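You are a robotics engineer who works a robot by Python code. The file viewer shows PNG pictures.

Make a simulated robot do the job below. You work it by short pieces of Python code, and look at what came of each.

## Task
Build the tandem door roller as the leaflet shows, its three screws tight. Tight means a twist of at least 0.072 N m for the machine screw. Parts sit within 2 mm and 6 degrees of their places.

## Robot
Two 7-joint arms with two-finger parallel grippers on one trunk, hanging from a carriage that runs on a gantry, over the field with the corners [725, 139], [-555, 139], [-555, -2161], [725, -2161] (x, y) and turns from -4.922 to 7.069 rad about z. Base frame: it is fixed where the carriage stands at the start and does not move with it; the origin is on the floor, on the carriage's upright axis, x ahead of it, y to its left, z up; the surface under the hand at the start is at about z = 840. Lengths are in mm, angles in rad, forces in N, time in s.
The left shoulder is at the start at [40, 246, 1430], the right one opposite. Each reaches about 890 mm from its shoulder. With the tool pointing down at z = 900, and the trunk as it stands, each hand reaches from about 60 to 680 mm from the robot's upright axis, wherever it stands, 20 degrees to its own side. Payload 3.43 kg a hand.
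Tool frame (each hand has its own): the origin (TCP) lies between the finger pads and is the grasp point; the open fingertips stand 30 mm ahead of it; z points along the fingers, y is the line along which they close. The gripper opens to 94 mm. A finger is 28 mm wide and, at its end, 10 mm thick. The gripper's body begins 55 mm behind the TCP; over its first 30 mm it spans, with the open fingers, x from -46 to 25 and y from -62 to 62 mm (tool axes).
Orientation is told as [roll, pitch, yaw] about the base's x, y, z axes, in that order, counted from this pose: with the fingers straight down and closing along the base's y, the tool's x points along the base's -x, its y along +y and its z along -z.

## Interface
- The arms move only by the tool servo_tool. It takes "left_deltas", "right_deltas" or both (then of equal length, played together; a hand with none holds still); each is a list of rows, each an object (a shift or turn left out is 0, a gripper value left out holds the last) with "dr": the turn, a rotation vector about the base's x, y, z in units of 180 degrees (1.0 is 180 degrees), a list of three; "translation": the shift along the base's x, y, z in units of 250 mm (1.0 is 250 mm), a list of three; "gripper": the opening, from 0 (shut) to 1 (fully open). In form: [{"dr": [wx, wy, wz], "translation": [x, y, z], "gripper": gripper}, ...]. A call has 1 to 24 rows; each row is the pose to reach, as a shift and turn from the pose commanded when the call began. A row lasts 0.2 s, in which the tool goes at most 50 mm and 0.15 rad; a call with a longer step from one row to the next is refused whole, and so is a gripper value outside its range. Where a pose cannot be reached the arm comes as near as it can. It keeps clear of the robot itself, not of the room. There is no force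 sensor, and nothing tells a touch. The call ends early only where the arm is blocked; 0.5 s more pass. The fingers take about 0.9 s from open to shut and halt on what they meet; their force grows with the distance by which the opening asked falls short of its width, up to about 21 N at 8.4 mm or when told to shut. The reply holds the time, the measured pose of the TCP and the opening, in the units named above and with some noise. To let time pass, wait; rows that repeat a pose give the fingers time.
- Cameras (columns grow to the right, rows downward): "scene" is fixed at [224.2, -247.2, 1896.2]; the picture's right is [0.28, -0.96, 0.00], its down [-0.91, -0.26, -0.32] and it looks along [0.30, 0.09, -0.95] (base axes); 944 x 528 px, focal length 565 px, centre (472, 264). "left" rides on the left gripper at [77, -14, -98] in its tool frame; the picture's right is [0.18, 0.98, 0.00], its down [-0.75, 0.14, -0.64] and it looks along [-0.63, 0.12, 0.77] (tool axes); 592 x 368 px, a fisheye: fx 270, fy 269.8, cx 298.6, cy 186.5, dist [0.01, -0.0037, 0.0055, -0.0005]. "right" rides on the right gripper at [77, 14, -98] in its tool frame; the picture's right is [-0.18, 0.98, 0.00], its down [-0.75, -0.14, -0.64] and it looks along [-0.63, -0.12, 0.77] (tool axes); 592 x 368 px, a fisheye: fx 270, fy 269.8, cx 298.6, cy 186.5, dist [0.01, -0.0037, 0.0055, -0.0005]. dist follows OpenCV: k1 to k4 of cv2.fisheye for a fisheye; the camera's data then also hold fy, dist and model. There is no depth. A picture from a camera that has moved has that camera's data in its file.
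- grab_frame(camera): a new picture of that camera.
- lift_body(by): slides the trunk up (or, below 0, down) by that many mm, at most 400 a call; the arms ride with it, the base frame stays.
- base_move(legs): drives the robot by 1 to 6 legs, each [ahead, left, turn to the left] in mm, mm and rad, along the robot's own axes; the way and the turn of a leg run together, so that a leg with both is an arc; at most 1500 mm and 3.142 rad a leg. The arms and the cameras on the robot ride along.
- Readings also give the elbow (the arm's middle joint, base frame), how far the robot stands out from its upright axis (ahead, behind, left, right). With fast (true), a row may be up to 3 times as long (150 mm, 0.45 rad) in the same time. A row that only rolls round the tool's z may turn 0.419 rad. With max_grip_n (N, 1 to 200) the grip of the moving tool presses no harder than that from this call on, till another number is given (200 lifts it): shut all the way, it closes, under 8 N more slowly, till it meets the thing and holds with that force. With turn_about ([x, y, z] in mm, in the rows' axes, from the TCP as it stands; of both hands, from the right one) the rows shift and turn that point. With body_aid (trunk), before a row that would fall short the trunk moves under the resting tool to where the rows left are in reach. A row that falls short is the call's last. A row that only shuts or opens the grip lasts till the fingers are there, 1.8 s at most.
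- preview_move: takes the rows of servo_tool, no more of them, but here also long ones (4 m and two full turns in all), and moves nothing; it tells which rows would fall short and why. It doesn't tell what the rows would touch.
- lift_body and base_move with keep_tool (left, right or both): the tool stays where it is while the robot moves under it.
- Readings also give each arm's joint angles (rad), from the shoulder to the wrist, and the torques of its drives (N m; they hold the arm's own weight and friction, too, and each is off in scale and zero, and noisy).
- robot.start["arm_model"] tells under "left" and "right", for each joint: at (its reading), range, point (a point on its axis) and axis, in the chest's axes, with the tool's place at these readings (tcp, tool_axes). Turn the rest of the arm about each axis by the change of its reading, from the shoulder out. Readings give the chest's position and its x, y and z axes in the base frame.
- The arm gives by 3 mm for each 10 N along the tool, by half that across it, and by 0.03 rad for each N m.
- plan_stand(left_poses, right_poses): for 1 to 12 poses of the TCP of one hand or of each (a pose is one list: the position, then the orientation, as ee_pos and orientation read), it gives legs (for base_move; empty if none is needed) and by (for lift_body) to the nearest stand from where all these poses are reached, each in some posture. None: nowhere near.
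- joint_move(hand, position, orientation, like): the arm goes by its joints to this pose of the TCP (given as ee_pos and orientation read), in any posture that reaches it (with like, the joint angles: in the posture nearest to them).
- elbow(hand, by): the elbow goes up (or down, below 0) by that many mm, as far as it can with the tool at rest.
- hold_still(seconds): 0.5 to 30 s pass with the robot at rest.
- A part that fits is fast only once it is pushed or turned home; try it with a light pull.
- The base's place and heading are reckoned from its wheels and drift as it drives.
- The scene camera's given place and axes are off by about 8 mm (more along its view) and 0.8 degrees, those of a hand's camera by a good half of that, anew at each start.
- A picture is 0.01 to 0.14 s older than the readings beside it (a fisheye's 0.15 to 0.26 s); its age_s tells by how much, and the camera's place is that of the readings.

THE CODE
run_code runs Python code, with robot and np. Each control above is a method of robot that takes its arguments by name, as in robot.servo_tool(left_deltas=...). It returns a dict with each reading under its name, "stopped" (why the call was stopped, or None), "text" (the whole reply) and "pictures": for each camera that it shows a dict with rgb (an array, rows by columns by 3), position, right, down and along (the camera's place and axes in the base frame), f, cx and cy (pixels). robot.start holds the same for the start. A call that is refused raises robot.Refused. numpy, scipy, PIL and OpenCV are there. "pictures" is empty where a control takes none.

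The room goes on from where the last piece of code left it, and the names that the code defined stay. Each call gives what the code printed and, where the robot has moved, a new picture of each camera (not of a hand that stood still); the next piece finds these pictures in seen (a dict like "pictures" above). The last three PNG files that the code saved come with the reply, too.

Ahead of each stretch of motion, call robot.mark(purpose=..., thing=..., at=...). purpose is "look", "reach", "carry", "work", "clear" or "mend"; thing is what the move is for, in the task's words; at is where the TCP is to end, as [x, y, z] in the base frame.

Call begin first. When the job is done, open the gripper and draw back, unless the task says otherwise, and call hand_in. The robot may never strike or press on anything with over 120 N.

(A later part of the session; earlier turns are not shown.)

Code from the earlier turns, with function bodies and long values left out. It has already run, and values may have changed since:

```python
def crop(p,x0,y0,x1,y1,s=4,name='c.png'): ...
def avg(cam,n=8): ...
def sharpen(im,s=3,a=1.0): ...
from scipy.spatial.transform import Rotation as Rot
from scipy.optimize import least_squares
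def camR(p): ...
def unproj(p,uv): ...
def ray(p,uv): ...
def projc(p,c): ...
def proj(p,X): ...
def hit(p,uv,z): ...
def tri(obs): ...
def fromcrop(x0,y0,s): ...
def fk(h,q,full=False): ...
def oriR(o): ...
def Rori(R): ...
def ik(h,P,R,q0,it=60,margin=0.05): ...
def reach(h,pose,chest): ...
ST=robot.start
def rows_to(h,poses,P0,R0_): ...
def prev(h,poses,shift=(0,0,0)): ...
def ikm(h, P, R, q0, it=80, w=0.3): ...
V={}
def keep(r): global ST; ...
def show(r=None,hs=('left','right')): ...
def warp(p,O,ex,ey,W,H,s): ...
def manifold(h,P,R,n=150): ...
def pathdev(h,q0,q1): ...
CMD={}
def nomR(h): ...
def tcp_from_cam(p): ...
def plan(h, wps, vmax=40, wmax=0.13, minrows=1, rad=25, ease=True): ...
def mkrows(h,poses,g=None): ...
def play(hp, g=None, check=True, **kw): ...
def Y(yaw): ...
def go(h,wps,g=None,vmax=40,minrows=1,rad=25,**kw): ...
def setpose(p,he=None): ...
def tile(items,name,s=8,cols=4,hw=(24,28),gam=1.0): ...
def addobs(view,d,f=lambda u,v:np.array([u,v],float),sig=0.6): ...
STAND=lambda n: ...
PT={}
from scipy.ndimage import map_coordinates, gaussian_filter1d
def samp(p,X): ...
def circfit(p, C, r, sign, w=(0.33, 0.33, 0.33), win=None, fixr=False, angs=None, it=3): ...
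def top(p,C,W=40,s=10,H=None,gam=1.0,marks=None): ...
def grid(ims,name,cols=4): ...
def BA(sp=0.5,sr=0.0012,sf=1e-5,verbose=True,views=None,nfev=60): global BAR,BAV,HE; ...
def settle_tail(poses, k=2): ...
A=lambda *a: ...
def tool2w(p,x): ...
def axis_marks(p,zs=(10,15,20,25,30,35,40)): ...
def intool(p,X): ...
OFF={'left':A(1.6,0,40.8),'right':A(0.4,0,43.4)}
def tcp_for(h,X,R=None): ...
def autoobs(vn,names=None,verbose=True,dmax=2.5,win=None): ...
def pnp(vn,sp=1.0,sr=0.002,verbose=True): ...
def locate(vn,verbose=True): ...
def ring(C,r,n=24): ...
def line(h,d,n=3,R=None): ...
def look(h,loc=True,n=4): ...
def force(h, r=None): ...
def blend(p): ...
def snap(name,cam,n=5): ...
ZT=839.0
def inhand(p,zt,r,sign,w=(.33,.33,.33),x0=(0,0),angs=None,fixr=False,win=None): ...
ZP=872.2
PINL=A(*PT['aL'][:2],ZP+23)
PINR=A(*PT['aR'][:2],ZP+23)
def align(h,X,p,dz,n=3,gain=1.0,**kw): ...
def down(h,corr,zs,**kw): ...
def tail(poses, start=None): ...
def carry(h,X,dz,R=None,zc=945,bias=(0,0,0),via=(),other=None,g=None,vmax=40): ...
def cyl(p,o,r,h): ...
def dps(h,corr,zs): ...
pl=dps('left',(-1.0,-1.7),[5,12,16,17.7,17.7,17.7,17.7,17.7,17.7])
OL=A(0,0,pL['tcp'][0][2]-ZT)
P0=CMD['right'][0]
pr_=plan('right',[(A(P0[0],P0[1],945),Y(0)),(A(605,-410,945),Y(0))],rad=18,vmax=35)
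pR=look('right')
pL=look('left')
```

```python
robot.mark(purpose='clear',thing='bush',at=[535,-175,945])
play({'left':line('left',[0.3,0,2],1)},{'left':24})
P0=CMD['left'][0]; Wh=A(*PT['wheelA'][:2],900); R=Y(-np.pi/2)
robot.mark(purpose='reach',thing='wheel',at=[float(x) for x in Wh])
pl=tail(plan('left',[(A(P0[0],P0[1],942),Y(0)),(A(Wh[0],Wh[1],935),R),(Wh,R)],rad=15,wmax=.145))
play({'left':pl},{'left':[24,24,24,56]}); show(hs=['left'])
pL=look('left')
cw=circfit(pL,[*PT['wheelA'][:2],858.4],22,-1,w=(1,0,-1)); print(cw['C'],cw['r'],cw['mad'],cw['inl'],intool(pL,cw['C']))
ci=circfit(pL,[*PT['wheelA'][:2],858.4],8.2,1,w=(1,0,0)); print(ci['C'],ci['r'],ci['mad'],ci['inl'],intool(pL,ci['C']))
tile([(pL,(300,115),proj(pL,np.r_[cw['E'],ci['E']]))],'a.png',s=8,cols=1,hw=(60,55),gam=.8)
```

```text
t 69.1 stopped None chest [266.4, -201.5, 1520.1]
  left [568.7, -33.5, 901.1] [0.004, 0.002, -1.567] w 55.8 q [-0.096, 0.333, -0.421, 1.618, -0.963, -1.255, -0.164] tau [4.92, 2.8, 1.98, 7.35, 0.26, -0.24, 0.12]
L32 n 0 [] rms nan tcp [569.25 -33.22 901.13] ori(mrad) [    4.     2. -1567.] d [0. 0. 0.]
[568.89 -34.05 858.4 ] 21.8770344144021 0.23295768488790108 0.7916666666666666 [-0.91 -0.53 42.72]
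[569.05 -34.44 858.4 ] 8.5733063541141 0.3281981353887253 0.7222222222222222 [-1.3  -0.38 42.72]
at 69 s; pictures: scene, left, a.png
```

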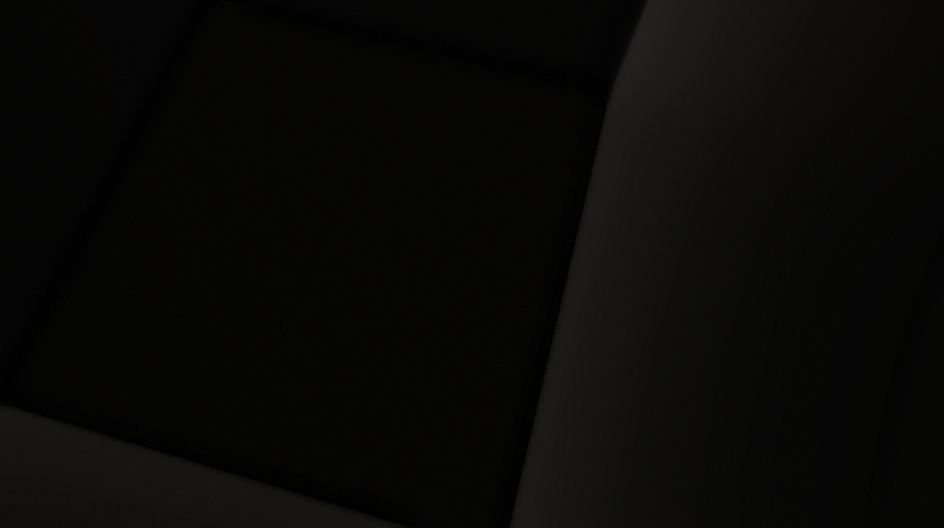

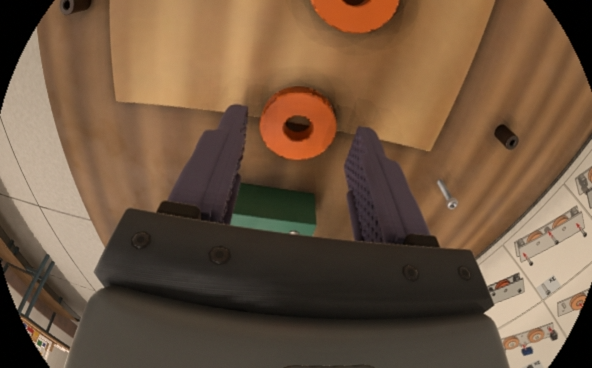

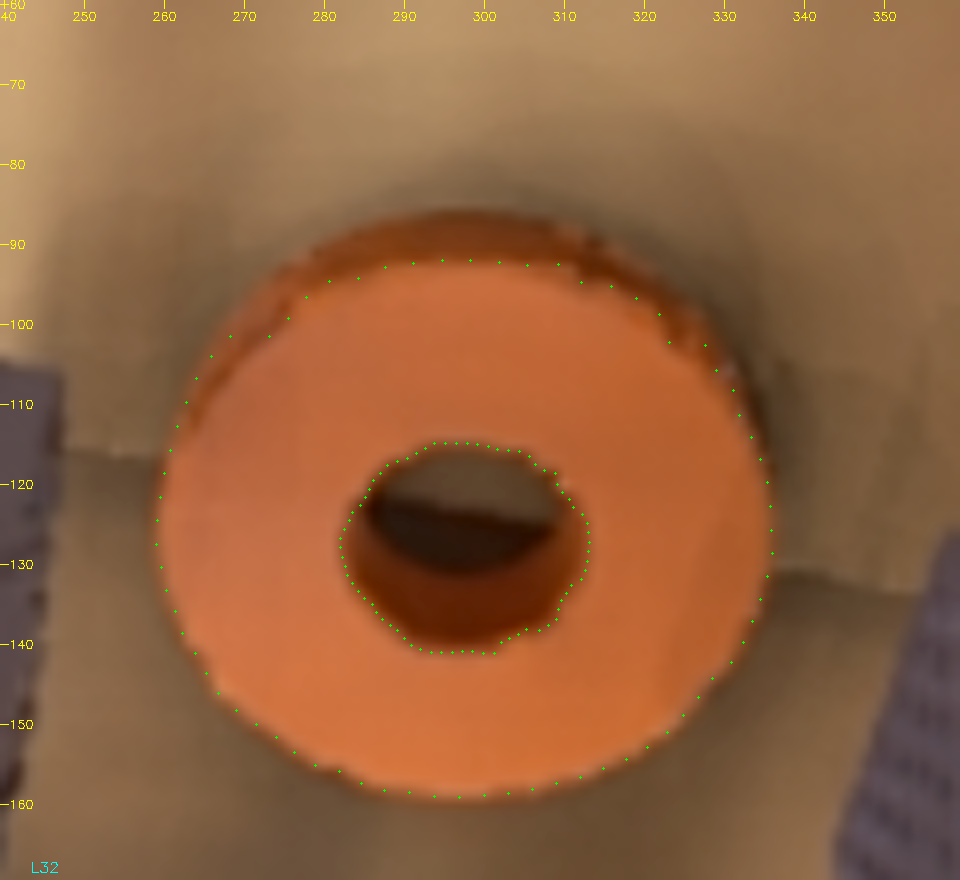

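```python
addobs('L32',dict(wheelA=proj(pL,(cw['C']+ci['C'])/2)),sig=.4)
robot.mark(purpose='reach',thing='wheel',at=[569,-34,879.5])
play({'left':dps('left',(-0.4,-1.0),[7,15,20,21.6,21.6,21.6])},{'left':[56,56,56,54,54,0]}); show(hs=['left'])
pL=look('left')
zt=pL['tcp'][0][2]-858.4
o,c=inhand(pL,zt,8.5,1,(1,0,0)); o2,c2=inhand(pL,zt,21.9,-1,(1,0,-1))
tile([(pL,(300,145),proj(pL,np.r_[c['E'],c2['E']]))],'a.png',s=7,cols=1,hw=(60,55),gam=.8)
```

```text
t 71.2 stopped None chest [266.4, -201.4, 1520.1]
  left [569.5, -33.7, 880.6] [0.002, 0.002, -1.567] w 43.0 q [-0.058, 0.367, -0.513, 1.548, -0.848, -1.187, -0.202] tau [5.68, 2.69, 2.0, 6.89, 0.29, -0.29, 0.09]
L33 n 0 [] rms nan tcp [570.19 -33.7  880.  ] ori(mrad) [    2.     2. -1567.] d [0. 0. 0.]
inhand [-0.45 -0.1  21.6 ] r 8.58 mad 0.42 inl 0.54
inhand [ 0.2  -0.09 21.6 ] r 22.12 mad 0.34 inl 0.61
at 71 s; pictures: scene, left, a.png
```

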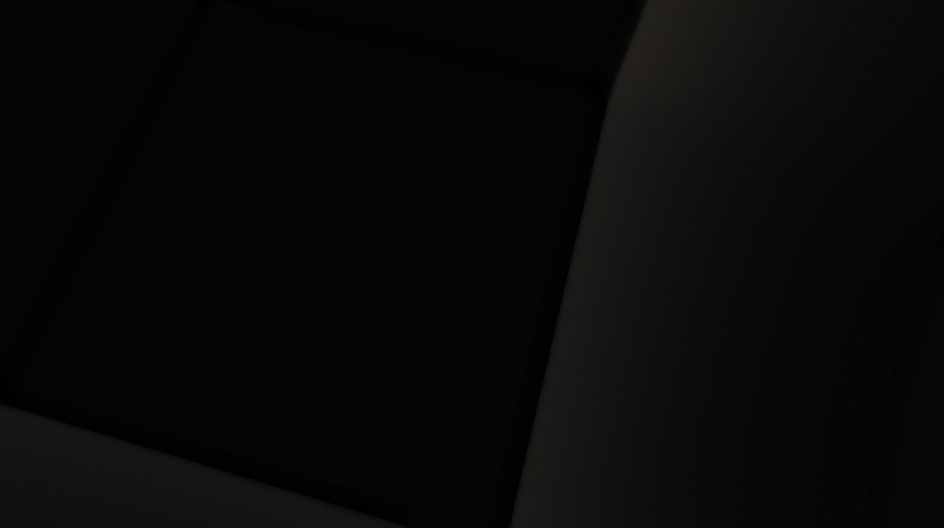

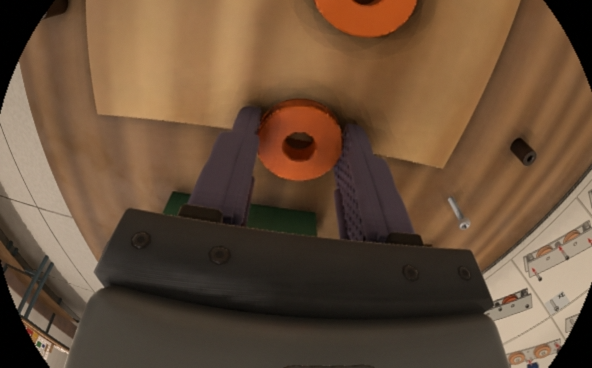

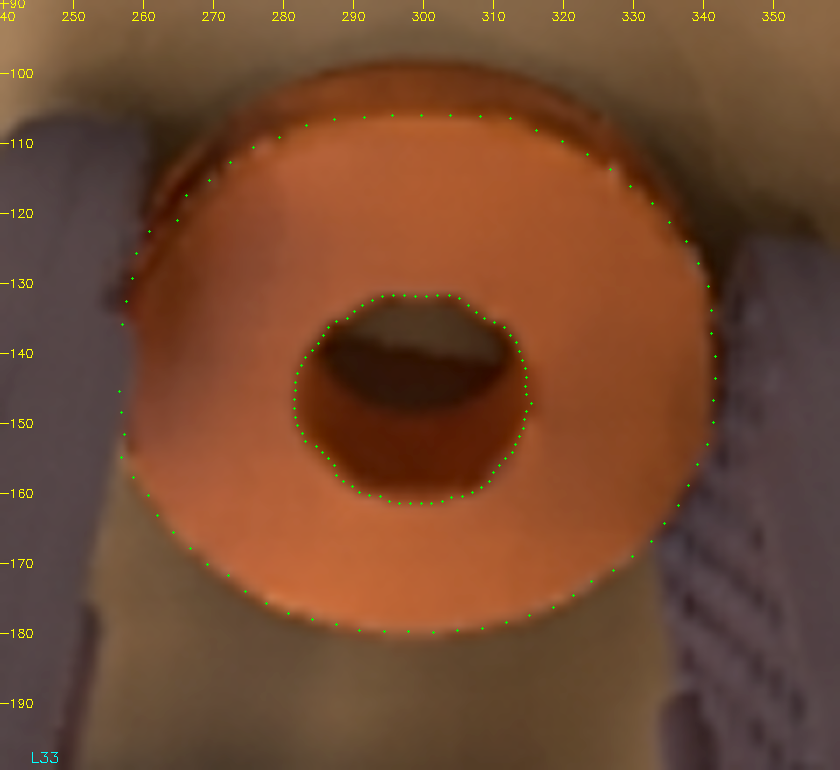

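```python
OFF['left']=A(-0.1,0,33.5); ZB=ZP+14.3
BR_=A(*PT['aR'][:2],ZB); BL_=A(*PT['aL'][:2],ZB)
robot.mark(purpose='carry',thing='wheel',at=[535.5,-247,908])
pL,e=carry('left',BR_,4,bias=(-.3,0.5,0),zc=950)
tile([(pL,(300,140),proj(pL,np.r_[ring(PINR,3),ring(BR_,7.5)]))],'a.png',s=8,cols=1,hw=(60,55),gam=.8)
```

```text
t 73.7 stopped None chest [266.4, -201.4, 1519.6]
  left [536.9, -246.6, 925.0] [0.002, 0.002, -1.567] w 43.0 q [0.096, 0.049, -0.869, 1.447, -0.813, -1.429, 0.103] tau [6.6, -6.32, 0.5, 7.81, 0.26, -0.23, 0.09]
L34 n 6 ['hM', 'b2a', 'b2b', 'b3a', 'b3b', 'b3c'] rms 0.08 tcp [ 536.84 -246.62  925.21] ori(mrad) [    2.62     1.21 -1565.42] d [-0.13 -0.05  0.65]
err [1.49 0.52 5.21] cmd-vis [-1.7   0.02 -1.21]
at 74 s; pictures: scene, left, a.png
```

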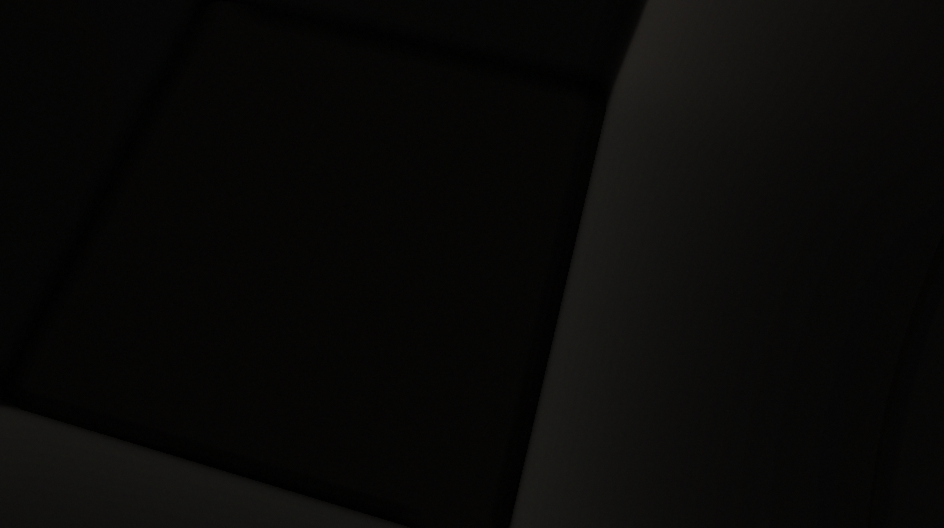

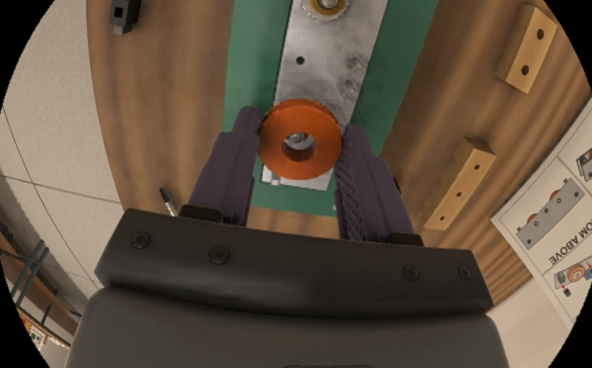

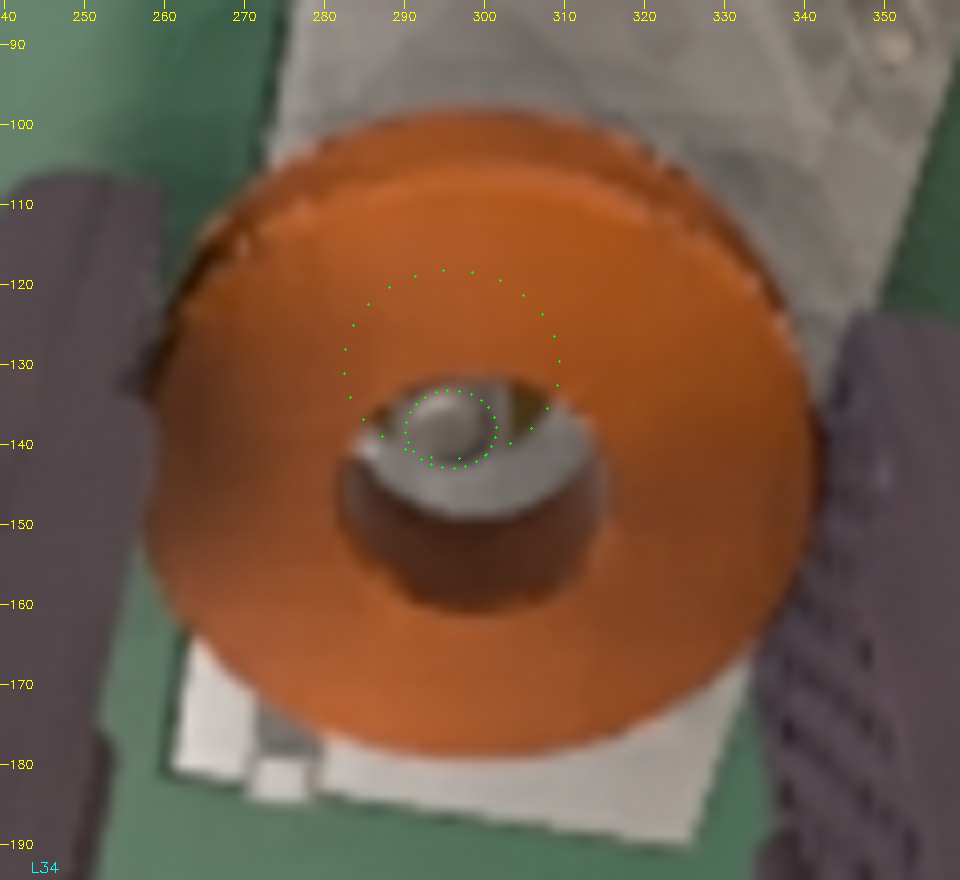

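```python
def align(h,X,p,dz,extra=(0,0),fr=(.6,.9,.98,1),**kw):
    e=tool2w(p,OFF[h])-X; P0,R=CMD[h]; d=A(-e[0]+extra[0],-e[1]+extra[1],dz-e[2])
    play({h:[(P0+d*f,R) for f in fr]},**kw)
    p=look(h); e=tool2w(p,OFF[h])-X; print('err',e,'cmd-vis',CMD[h][0]-p['tcp'][0]); return p,e
pL,e=align('left',BR_,pL,1.5,extra=(-.15,.15))
tile([(pL,(300,140),proj(pL,np.r_[ring(PINR,3),ring(BR_,7.5),cyl(pL,OFF['left'],8.3,12)]))],'a.png',s=14,cols=1,hw=(28,28),gam=.8)
```

```text
L35 n 6 ['hM', 'b2a', 'b2b', 'b3a', 'b3b', 'b3c'] rms 0.10 tcp [ 534.44 -246.01  921.09] ori(mrad) [    2.63     2.04 -1564.86] d [-0.06  0.42  0.02]
err [-0.91  1.15  1.09] cmd-vis [-0.94 -0.96 -0.79]
at 75 s; pictures: scene, left, a.png
```

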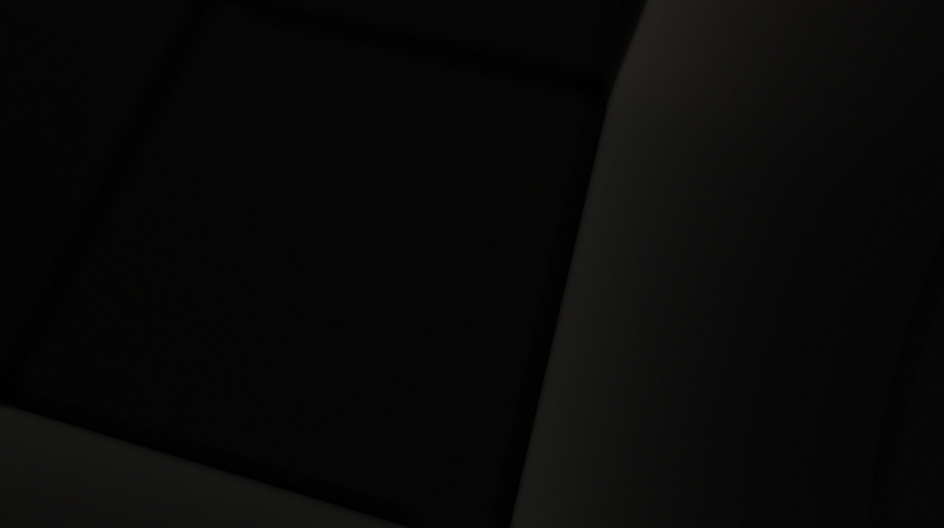

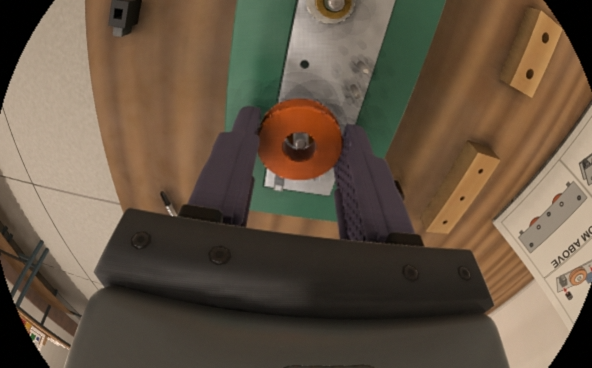

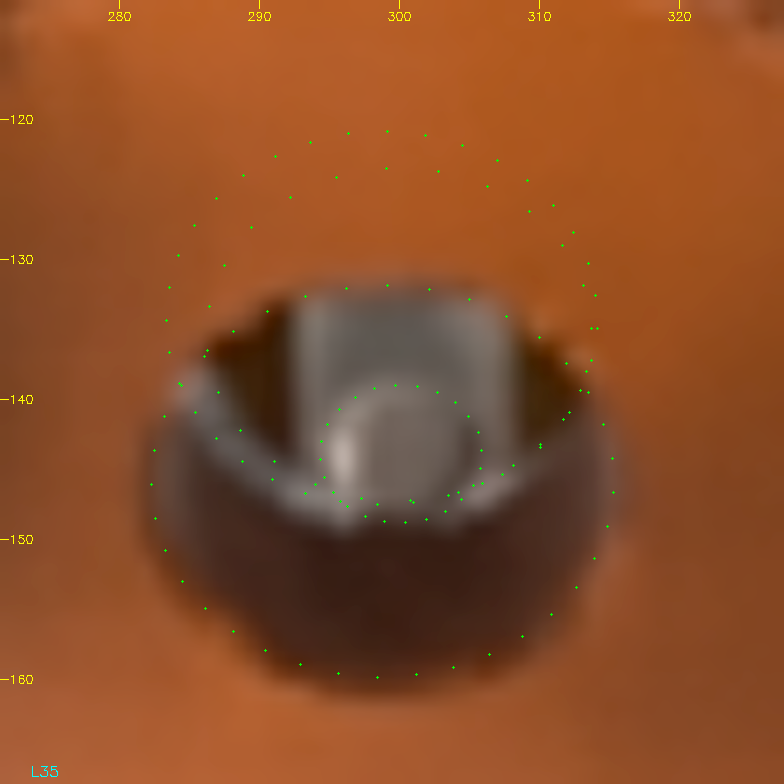

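```python
down('left',(0.8,-0.75),[0,0.8,2.5,5,9,12.3,13.2,13.2]); show(hs=['left'])
pL=look('left'); print('err',tool2w(pL,OFF['left'])-A(*PT['aR'][:2],ZP+2),CMD['left'][0]-pL['tcp'][0])
tile([(pL,(300,145),proj(pL,np.r_[ring(PINR,3),ring(BR_,7.5)]))],'a.png',s=8,cols=1,hw=(55,55),gam=.8)
```

```text
t 76.3 stopped None chest [266.4, -201.4, 1519.6]
  left [534.9, -246.1, 908.0] [0.002, 0.002, -1.567] w 43.0 q [0.131, 0.063, -0.934, 1.393, -0.761, -1.367, 0.108] tau [6.22, -6.28, 0.75, 7.67, 0.27, -0.28, 0.09]
L36 n 6 ['hR', 'hM', 'b2b', 'b3a', 'b3b', 'b3c'] rms 0.08 tcp [ 535.51 -247.5   907.82] ori(mrad) [    0.39     1.88 -1565.55] d [ 0.56 -0.44  0.18]
err [ 0.08 -0.34  0.12] [-1.21 -0.22 -0.73]
at 76 s; pictures: scene, left, a.png
```

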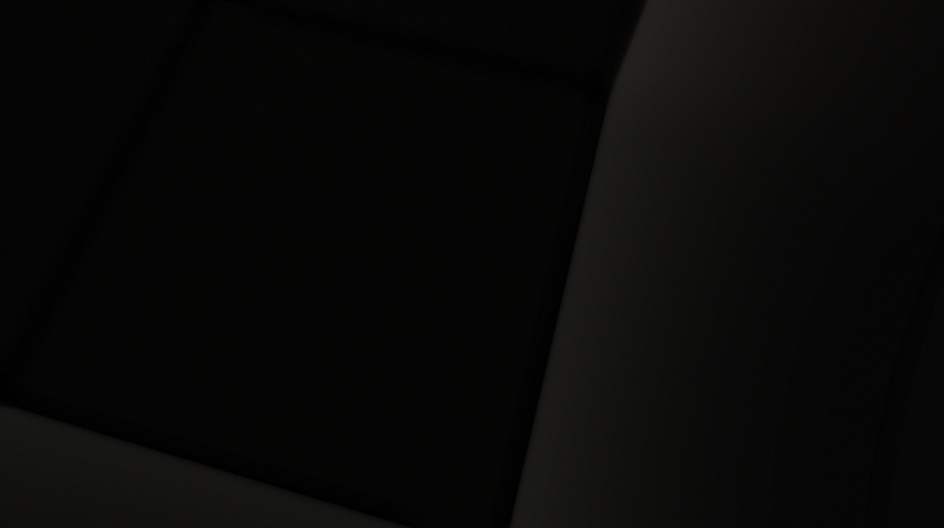

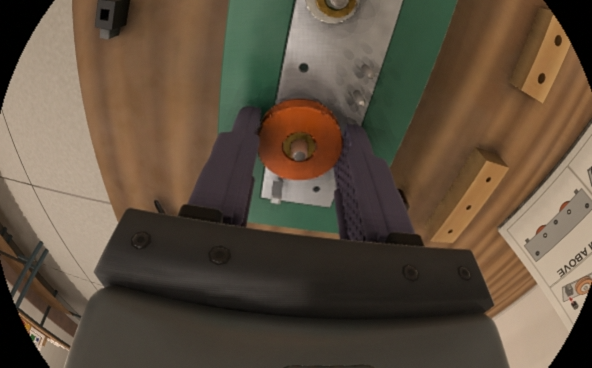

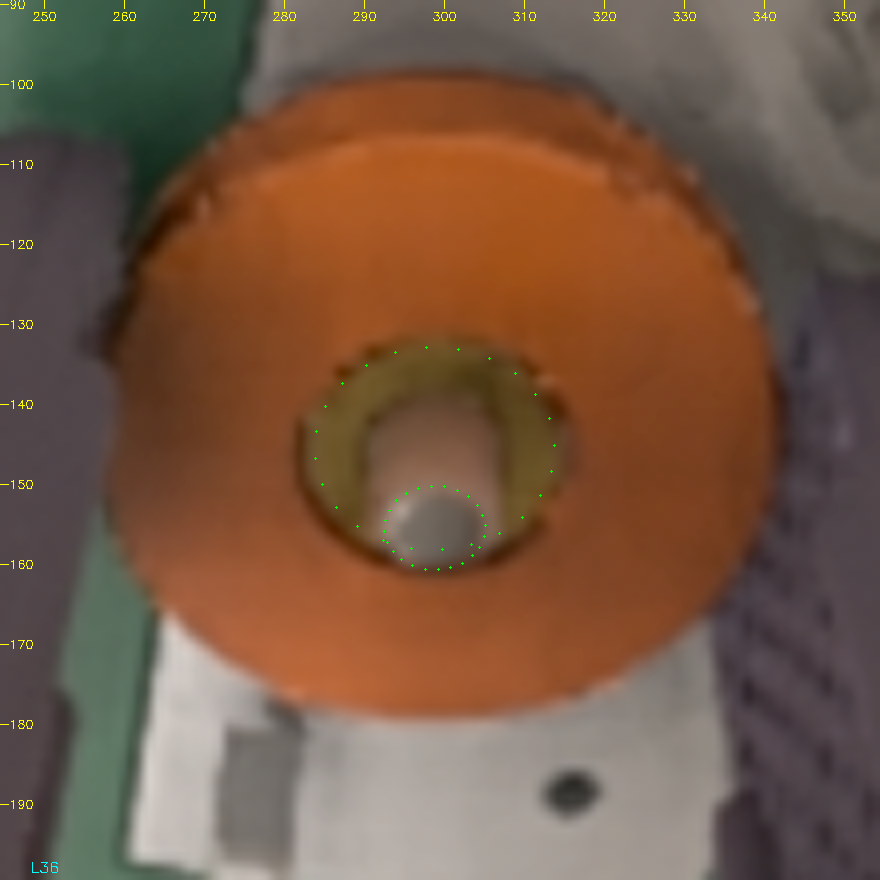

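```python
robot.mark(purpose='clear',thing='wheel',at=[535,-247,945])
play({'left':[CMD['left']]},{'left':54})
P0,R=CMD['left']; Wh=A(*PT['wheelB'][:2],898)+A(-1,-0.5,0)
robot.mark(purpose='reach',thing='wheel',at=[float(x) for x in Wh])
pl=tail(plan('left',[(A(P0[0],P0[1],945),R),(A(Wh[0],Wh[1],935),R),(Wh,R)],rad=18))
play({'left':pl},{'left':54}); show(hs=['left'])
pL=look('left')
cw=circfit(pL,[*PT['wheelB'][:2],858.4],22,-1,w=(1,0,-1)); print(cw['C'],cw['r'],cw['mad'],cw['inl'],intool(pL,cw['C']))
ci=circfit(pL,[*PT['wheelB'][:2],858.4],8.5,1,w=(1,0,0)); print(ci['C'],ci['r'],ci['mad'],ci['inl'],intool(pL,ci['C']))
```

```text
t 80.0 stopped None chest [266.4, -201.5, 1519.7]
  left [580.4, 48.3, 898.3] [0.002, 0.002, -1.567] w 54.0 q [-0.173, 0.325, -0.152, 1.604, -0.99, -1.225, -0.396] tau [4.42, 4.99, 2.06, 7.3, 0.33, -0.24, 0.1]
L37 n 1 ['wash4'] rms 0.03 tcp [580.6   49.23 898.57] ori(mrad) [    2.21     2.35 -1566.33] d [0.11 1.27 0.28]
[580.87  48.43 858.4 ] 21.799608509082745 0.20054936611863902 0.8055555555555556 [-0.89  0.18 40.17]
[581.14  47.91 858.4 ] 8.525097319070198 0.23832451336973023 0.8194444444444444 [-1.42  0.45 40.17]
at 80 s; pictures: scene, left
```

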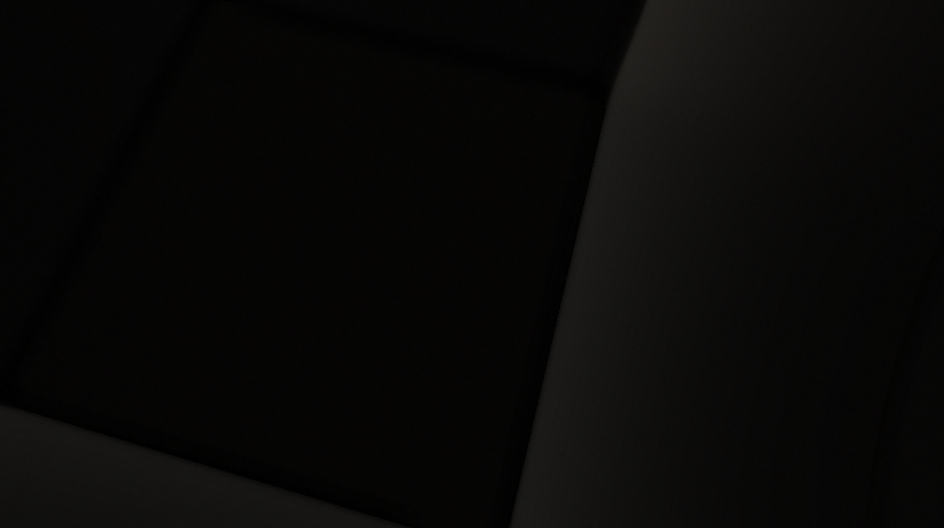

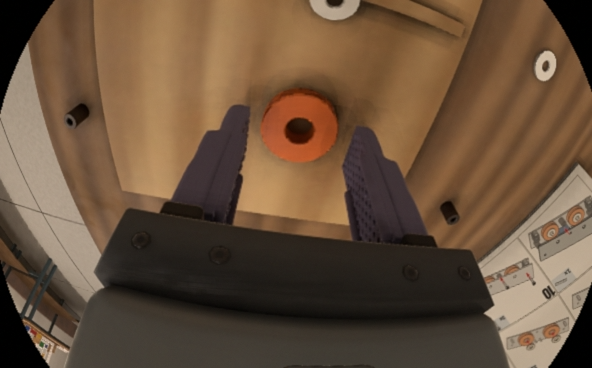

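```python
robot.mark(purpose='reach',thing='wheel',at=[581,48.3,879.7])
play({'left':dps('left',(0.3,-0.9),[6,13,17.3,18.8,18.8])},{'left':[54,54,54,54,0]}); show(hs=['left'])
pL=look('left'); zt=pL['tcp'][0][2]-858.4
o,c=inhand(pL,zt,8.5,1,(1,0,0)); o2,c2=inhand(pL,zt,21.9,-1,(1,0,-1))
assert 41<ST['left_gripper_width']<45
OFF['left']=A(0.7*o[0]+0.3*o2[0],0,zt+11.9)
robot.mark(purpose='carry',thing='wheel',at=[535.5,-175,908])
pL,e=carry('left',BL_,3,bias=(-1.1,-0.2,0),zc=945)
tile([(pL,(300,140),proj(pL,np.r_[ring(PINL,3),ring(BL_,7.5),cyl(pL,OFF['left'],8.3,12)]))],'a.png',s=14,cols=1,hw=(28,28),gam=.8)
```

```text
t 82.1 stopped None chest [266.4, -201.4, 1519.7]
  left [580.2, 47.1, 879.4] [0.002, 0.002, -1.567] w 42.7 q [-0.15, 0.361, -0.232, 1.545, -0.88, -1.166, -0.433] tau [5.01, 4.6, 2.24, 6.8, 0.27, -0.34, 0.09]
L38 n 0 [] rms nan tcp [581.4   46.73 879.48] ori(mrad) [    2.     2. -1567.] d [0. 0. 0.]
inhand [ 0.17 -0.11 21.08] r 8.53 mad 0.33 inl 0.68
inhand [ 0.93 -0.06 21.08] r 21.92 mad 0.34 inl 0.67
t 84.6 stopped None chest [266.4, -201.4, 1519.6]
  left [534.3, -174.9, 922.1] [0.0, 0.003, -1.568] w 42.7 q [-0.037, 0.168, -0.712, 1.611, -0.808, -1.431, -0.044] tau [4.77, -3.19, 0.58, 7.9, 0.18, -0.25, 0.05]
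L39 n 5 ['hL', 'b2a', 'b2b', 'b3a', 'jigBL'] rms 0.12 tcp [ 534.45 -174.57  923.79] ori(mrad) [    1.61     2.49 -1566.97] d [-0.01  0.27  1.5 ]
err [-0.97  0.92  4.31] cmd-vis [-0.08 -1.04 -1.31]
at 85 s; pictures: scene, left, a.png
```

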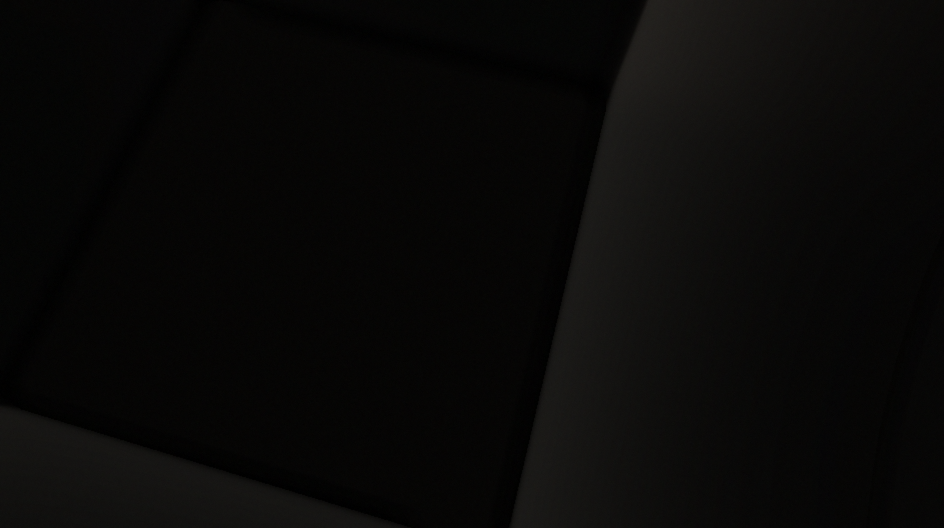

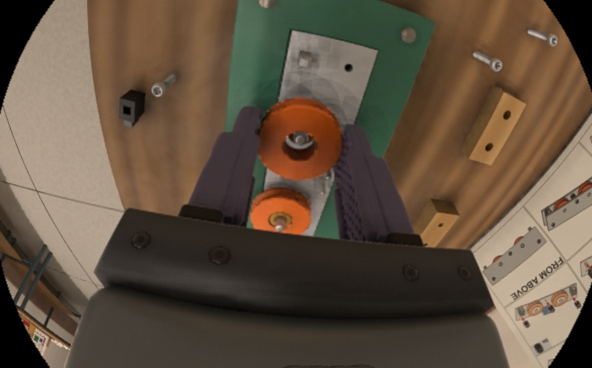

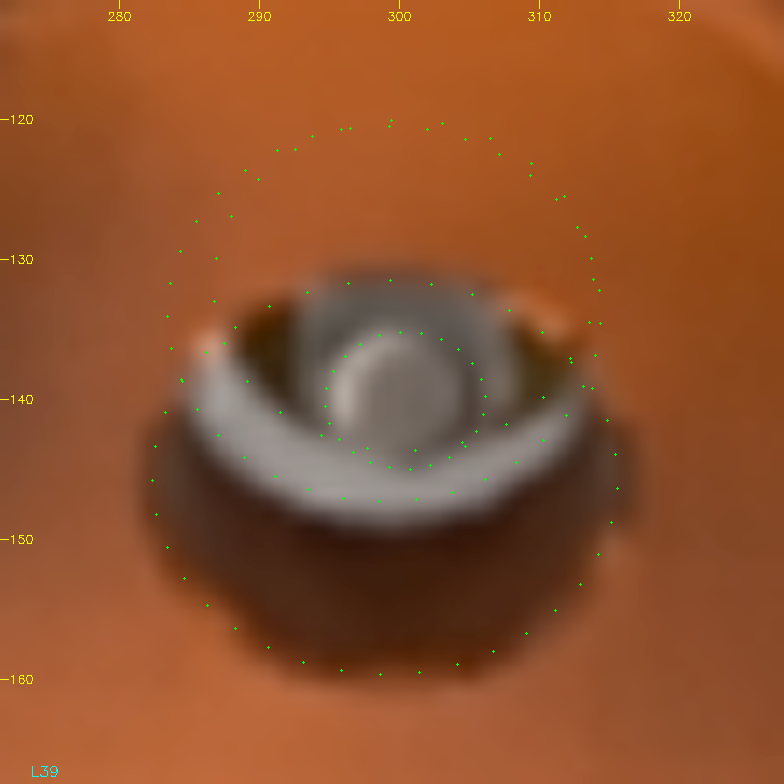

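```python
down('left',(0.6,-0.5),[1.5,3,4.3,6.5,11,14.8,15.9,15.9]); show(hs=['left'])
pL=look('left'); print('err',tool2w(pL,OFF['left'])-A(*PT['aL'][:2],ZP+2),CMD['left'][0]-pL['tcp'][0])
tile([(pL,(300,145),proj(pL,np.r_[ring(PINL,3),ring(BL_,7.5)]))],'a.png',s=6,cols=1,hw=(55,55),gam=.8)
# tilted washer: fit centre and normal to its outline in several views
def tring(x,r,n=48):
    Rr=Rot.from_rotvec([x[3],x[4],0]).as_matrix(); a=np.linspace(0,2*np.pi,n,endpoint=False)
    D=np.stack([np.cos(a),np.sin(a),0*a],-1)@Rr.T; return x[:3]+r*D,D
def fit_tilt(views,x0,r=12,its=6):
    x=np.array(x0,float)
    for it in range(its):
        data=[]
        for vn in views:
            p=V[vn]; X,D=tring(x,r); win=3.5 if it<2 else 1.8; rr=np.linspace(-win,win,41)
            S=samp(p,X[:,None]+D[:,None]*rr[None,:,None])[...,2]; G=-np.gradient(gaussian_filter1d(S,2,axis=1),axis=1)
            i=G.argmax(1); ok=(G.max(1)>0.4*np.median(G.max(1)))&(i>0)&(i<40); uv=proj(p,X+D*rr[i][:,None]); ok&=(uv[:,1]>2)
            data.append((p,ray(p,uv[ok])))
        def f(y):
            n=Rot.from_rotvec([y[3],y[4],0]).apply([0,0,1.]); out=[]
            for p,d in data:
                t=((y[:3]-p['position'])@n)/(d@n); out.append(np.linalg.norm(p['position']+d*t[:,None]-y[:3],axis=1)-r)
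            return np.concatenate(out)
        s=least_squares(f,x,loss='cauchy',f_scale=.3); x=s.x
    return x,np.median(np.abs(s.fun))
vs_=['L1','L6','L7','L10','L19','L30','L37']
x,m=fit_tilt(vs_,[582.6,121.8,854,0.45,0.25]); nrm=Rot.from_rotvec([x[3],x[4],0]).apply([0,0,1.]); print(x,m,nrm,np.degrees(np.arccos(nrm[2])),np.degrees(np.arctan2(nrm[1],nrm[0])))
W1=x.copy(); N1=nrm.copy()
tile([(V[v],proj(V[v],x[:3]),proj(V[v],tring(x,12)[0])) for v in vs_+['L38']],'b.png',s=6,cols=4,hw=(32,32),gam=.8)
```

```text
t 86.3 stopped None chest [266.4, -201.4, 1519.7]
  left [536.6, -175.0, 906.9] [0.002, 0.005, -1.568] w 42.7 q [0.003, 0.188, -0.771, 1.559, -0.763, -1.375, -0.037] tau [4.73, -2.31, 0.58, 6.67, 0.49, -0.08, 0.14]
L40 n 5 ['hL', 'hM', 'b2a', 'b2b', 'jigBL'] rms 0.15 tcp [ 535.61 -174.8   907.56] ori(mrad) [    1.77     3.73 -1566.74] d [-0.94  0.86  0.12]
err [0.19 0.73 0.38] [-0.64 -1.3  -0.98]
[583.81 121.64 853.93   0.47  -0.02] 0.17899885534937088 [-0.02 -0.45  0.89] 26.780230760585443 -92.70716291615753
at 86 s; pictures: scene, left, a.png, b.png
```

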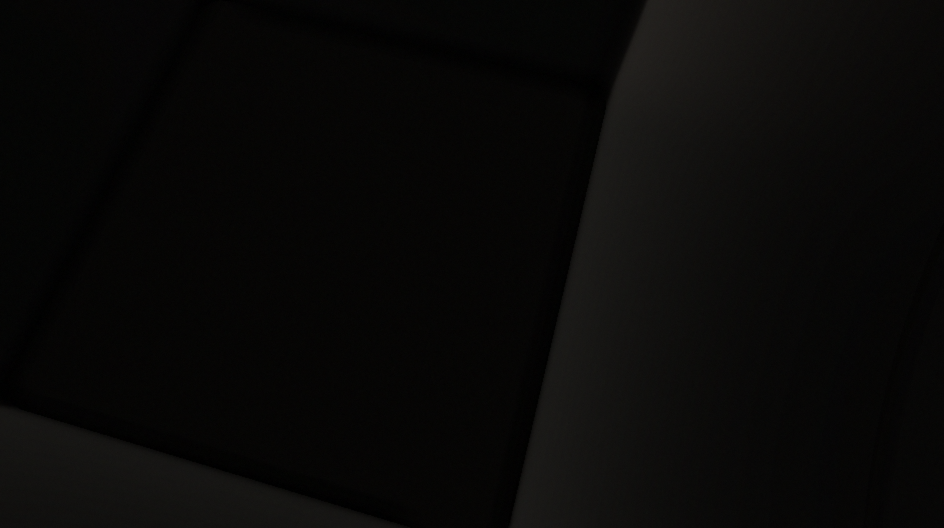

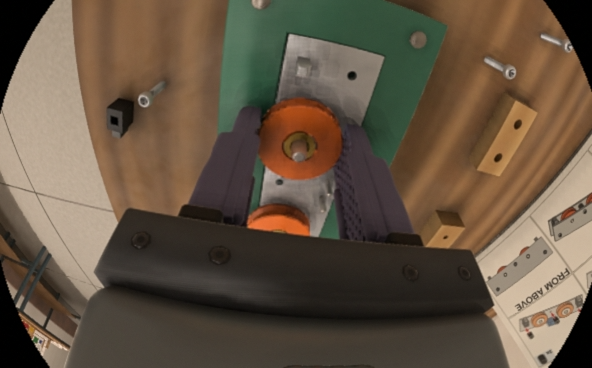

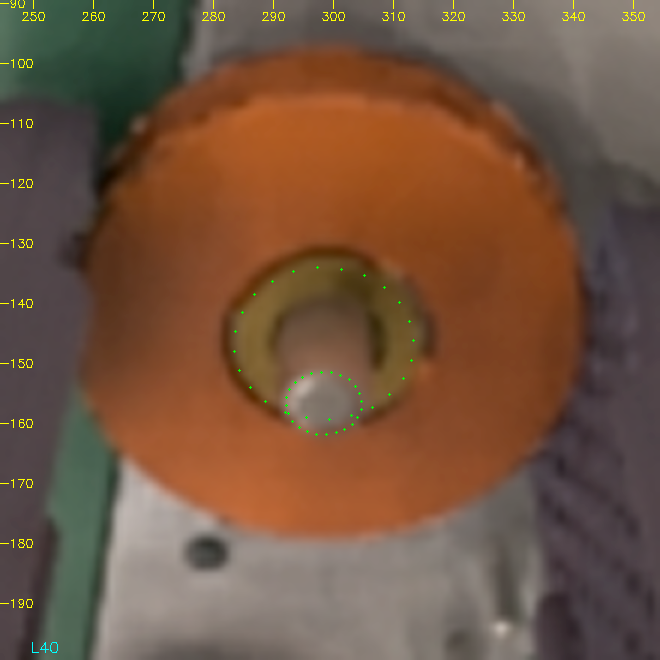

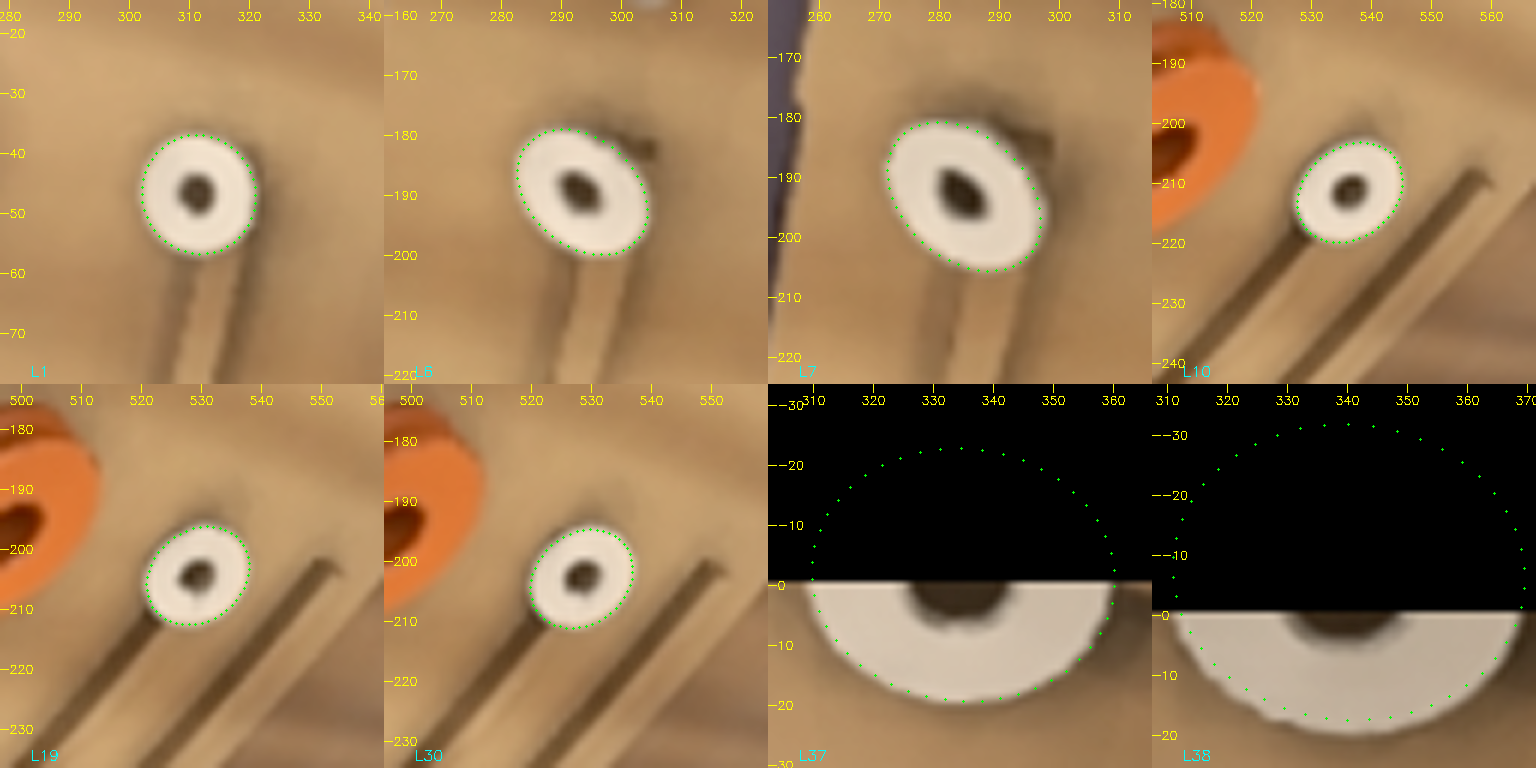

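```python
robot.mark(purpose='clear',thing='wheel',at=[535,-175,945])
play({'left':[CMD['left']]},{'left':54})
RW=Rot.from_rotvec([W1[3],W1[4],0]).as_matrix()@Y(-np.pi/2)
TW=W1[:3]-RW@A(-2.5,0,29.5+13)+A(-.7,-.5,0); print(TW)
P0,R=CMD['left']
robot.mark(purpose='reach',thing='washer',at=[float(x) for x in TW])
pl=tail(plan('left',[(A(P0[0],P0[1],945),R),(TW+N1*35,RW),(TW,RW)],rad=18))
play({'left':pl},{'left':[54,54,54,36]}); show(hs=['left'])
pL=look('left')
x,m=fit_tilt([pL['name']],W1); print(x,m)
c_=intool(pL,W1[:3]); print('in tool (multi-view)',c_,'single',intool(pL,x[:3]))
tile([(pL,(300,125),proj(pL,tring(W1,12)[0]))],'a.png',s=8,cols=1,hw=(70,50),gam=.8)
```

```text
[582.19 104.25 893.  ]
t 89.8 stopped None chest [266.4, -201.5, 1519.6]
  left [583.2, 104.2, 893.3] [0.026, 0.466, -1.562] w 35.6 q [0.054, 0.564, -0.681, 1.527, -0.819, -1.447, -0.093] tau [6.54, 5.55, 3.82, 6.04, 0.29, -0.81, 0.06]
L41 n 1 ['wash4'] rms 0.02 tcp [583.78 105.27 892.81] ori(mrad) [   25.85   466.17 -1561.45] d [-0.21  1.01 -0.15]
[583.73 121.62 854.34   0.45  -0.03] 0.0992641386816846
in tool (multi-view) [-2.85 -0.9  42.08] single [-2.69 -0.97 41.7 ]
at 90 s; pictures: scene, left, a.png
```

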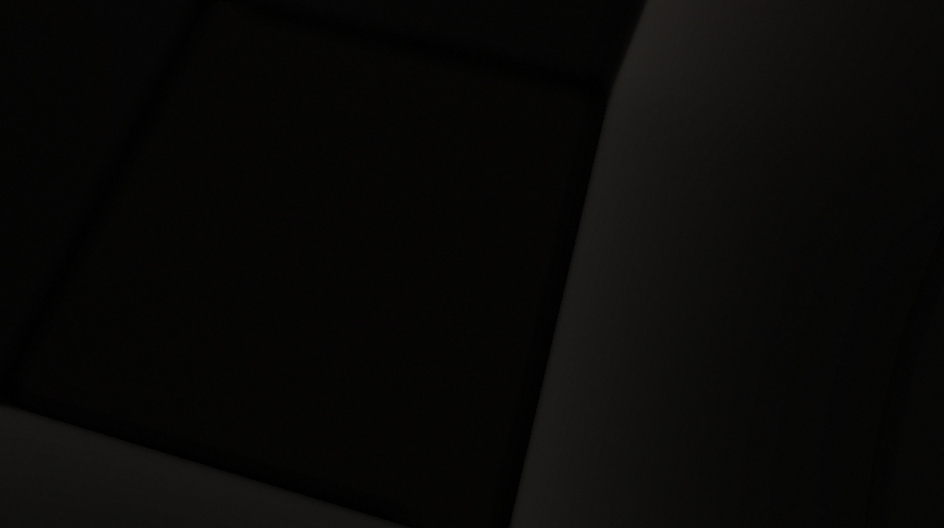

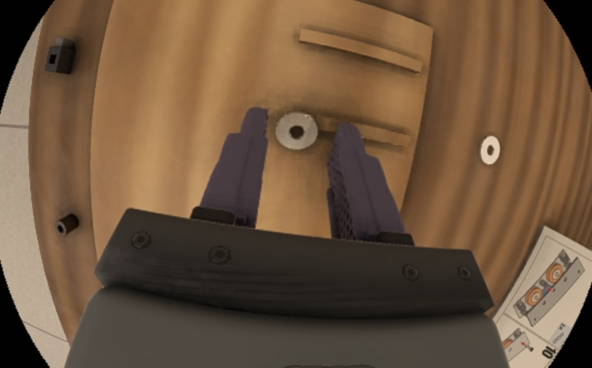

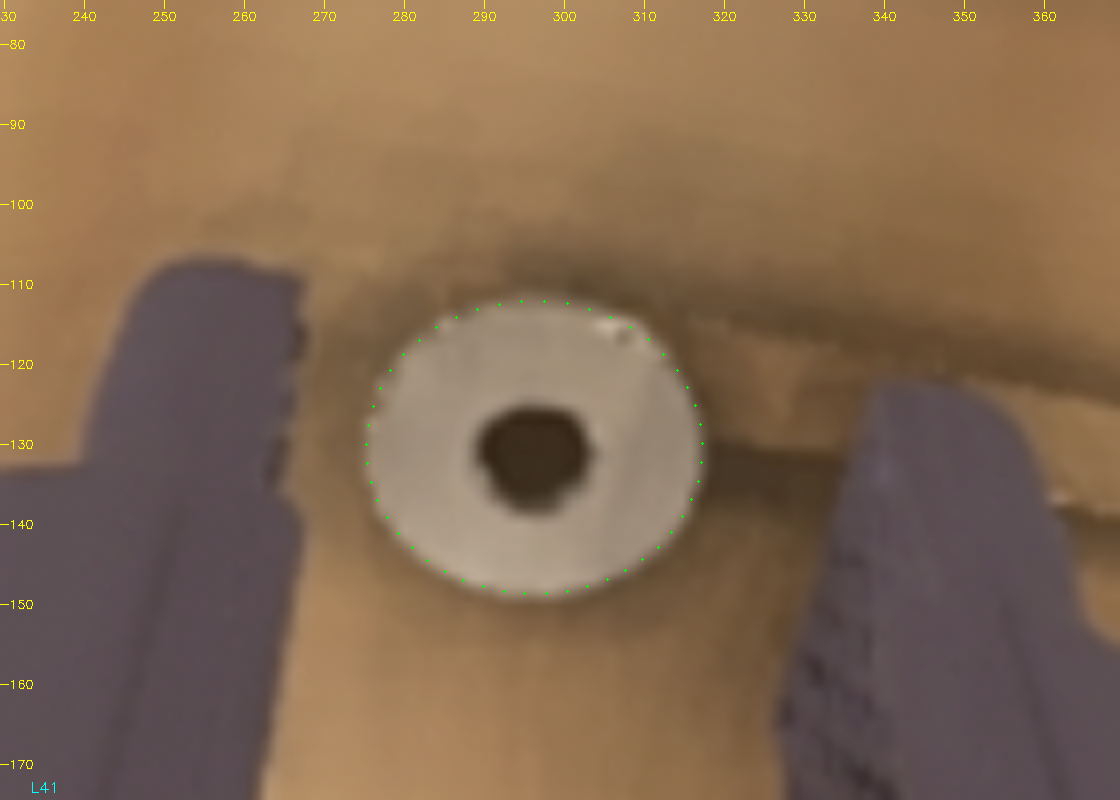

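```python
P0,R=CMD['left']; d=R@A(-0.2,-0.8,13.2)
robot.mark(purpose='reach',thing='washer',at=[float(x) for x in P0+d])
play({'left':[(P0+d*f,R) for f in [.4,.8,.95,1,1]]},{'left':[36,34,32,32,0]}); show(hs=['left'])
pL=look('left')
x,m=fit_tilt([pL['name']],W1); print(x,m,intool(pL,x[:3]))
tile([(pL,(300,135),proj(pL,tring(x,12)[0]))],'a.png',s=10,cols=1,hw=(40,36),gam=.8)
```

```text
t 91.2 stopped None chest [266.4, -201.5, 1519.6]
  left [581.9, 109.9, 881.1] [0.025, 0.467, -1.564] w 22.5 q [0.08, 0.583, -0.738, 1.491, -0.78, -1.4, -0.093] tau [7.71, 7.0, 3.47, 5.46, 0.46, -0.78, 0.13]
L42 n 1 ['wash4'] rms 0.02 tcp [582.86 110.61 881.41] ori(mrad) [   25.24   467.18 -1563.32] d [0.2  1.03 0.28]
[583.58 121.4  853.46   0.38  -0.06] 0.11399714931665095 [-2.96  0.05 29.82]
at 91 s; pictures: scene, left, a.png
```

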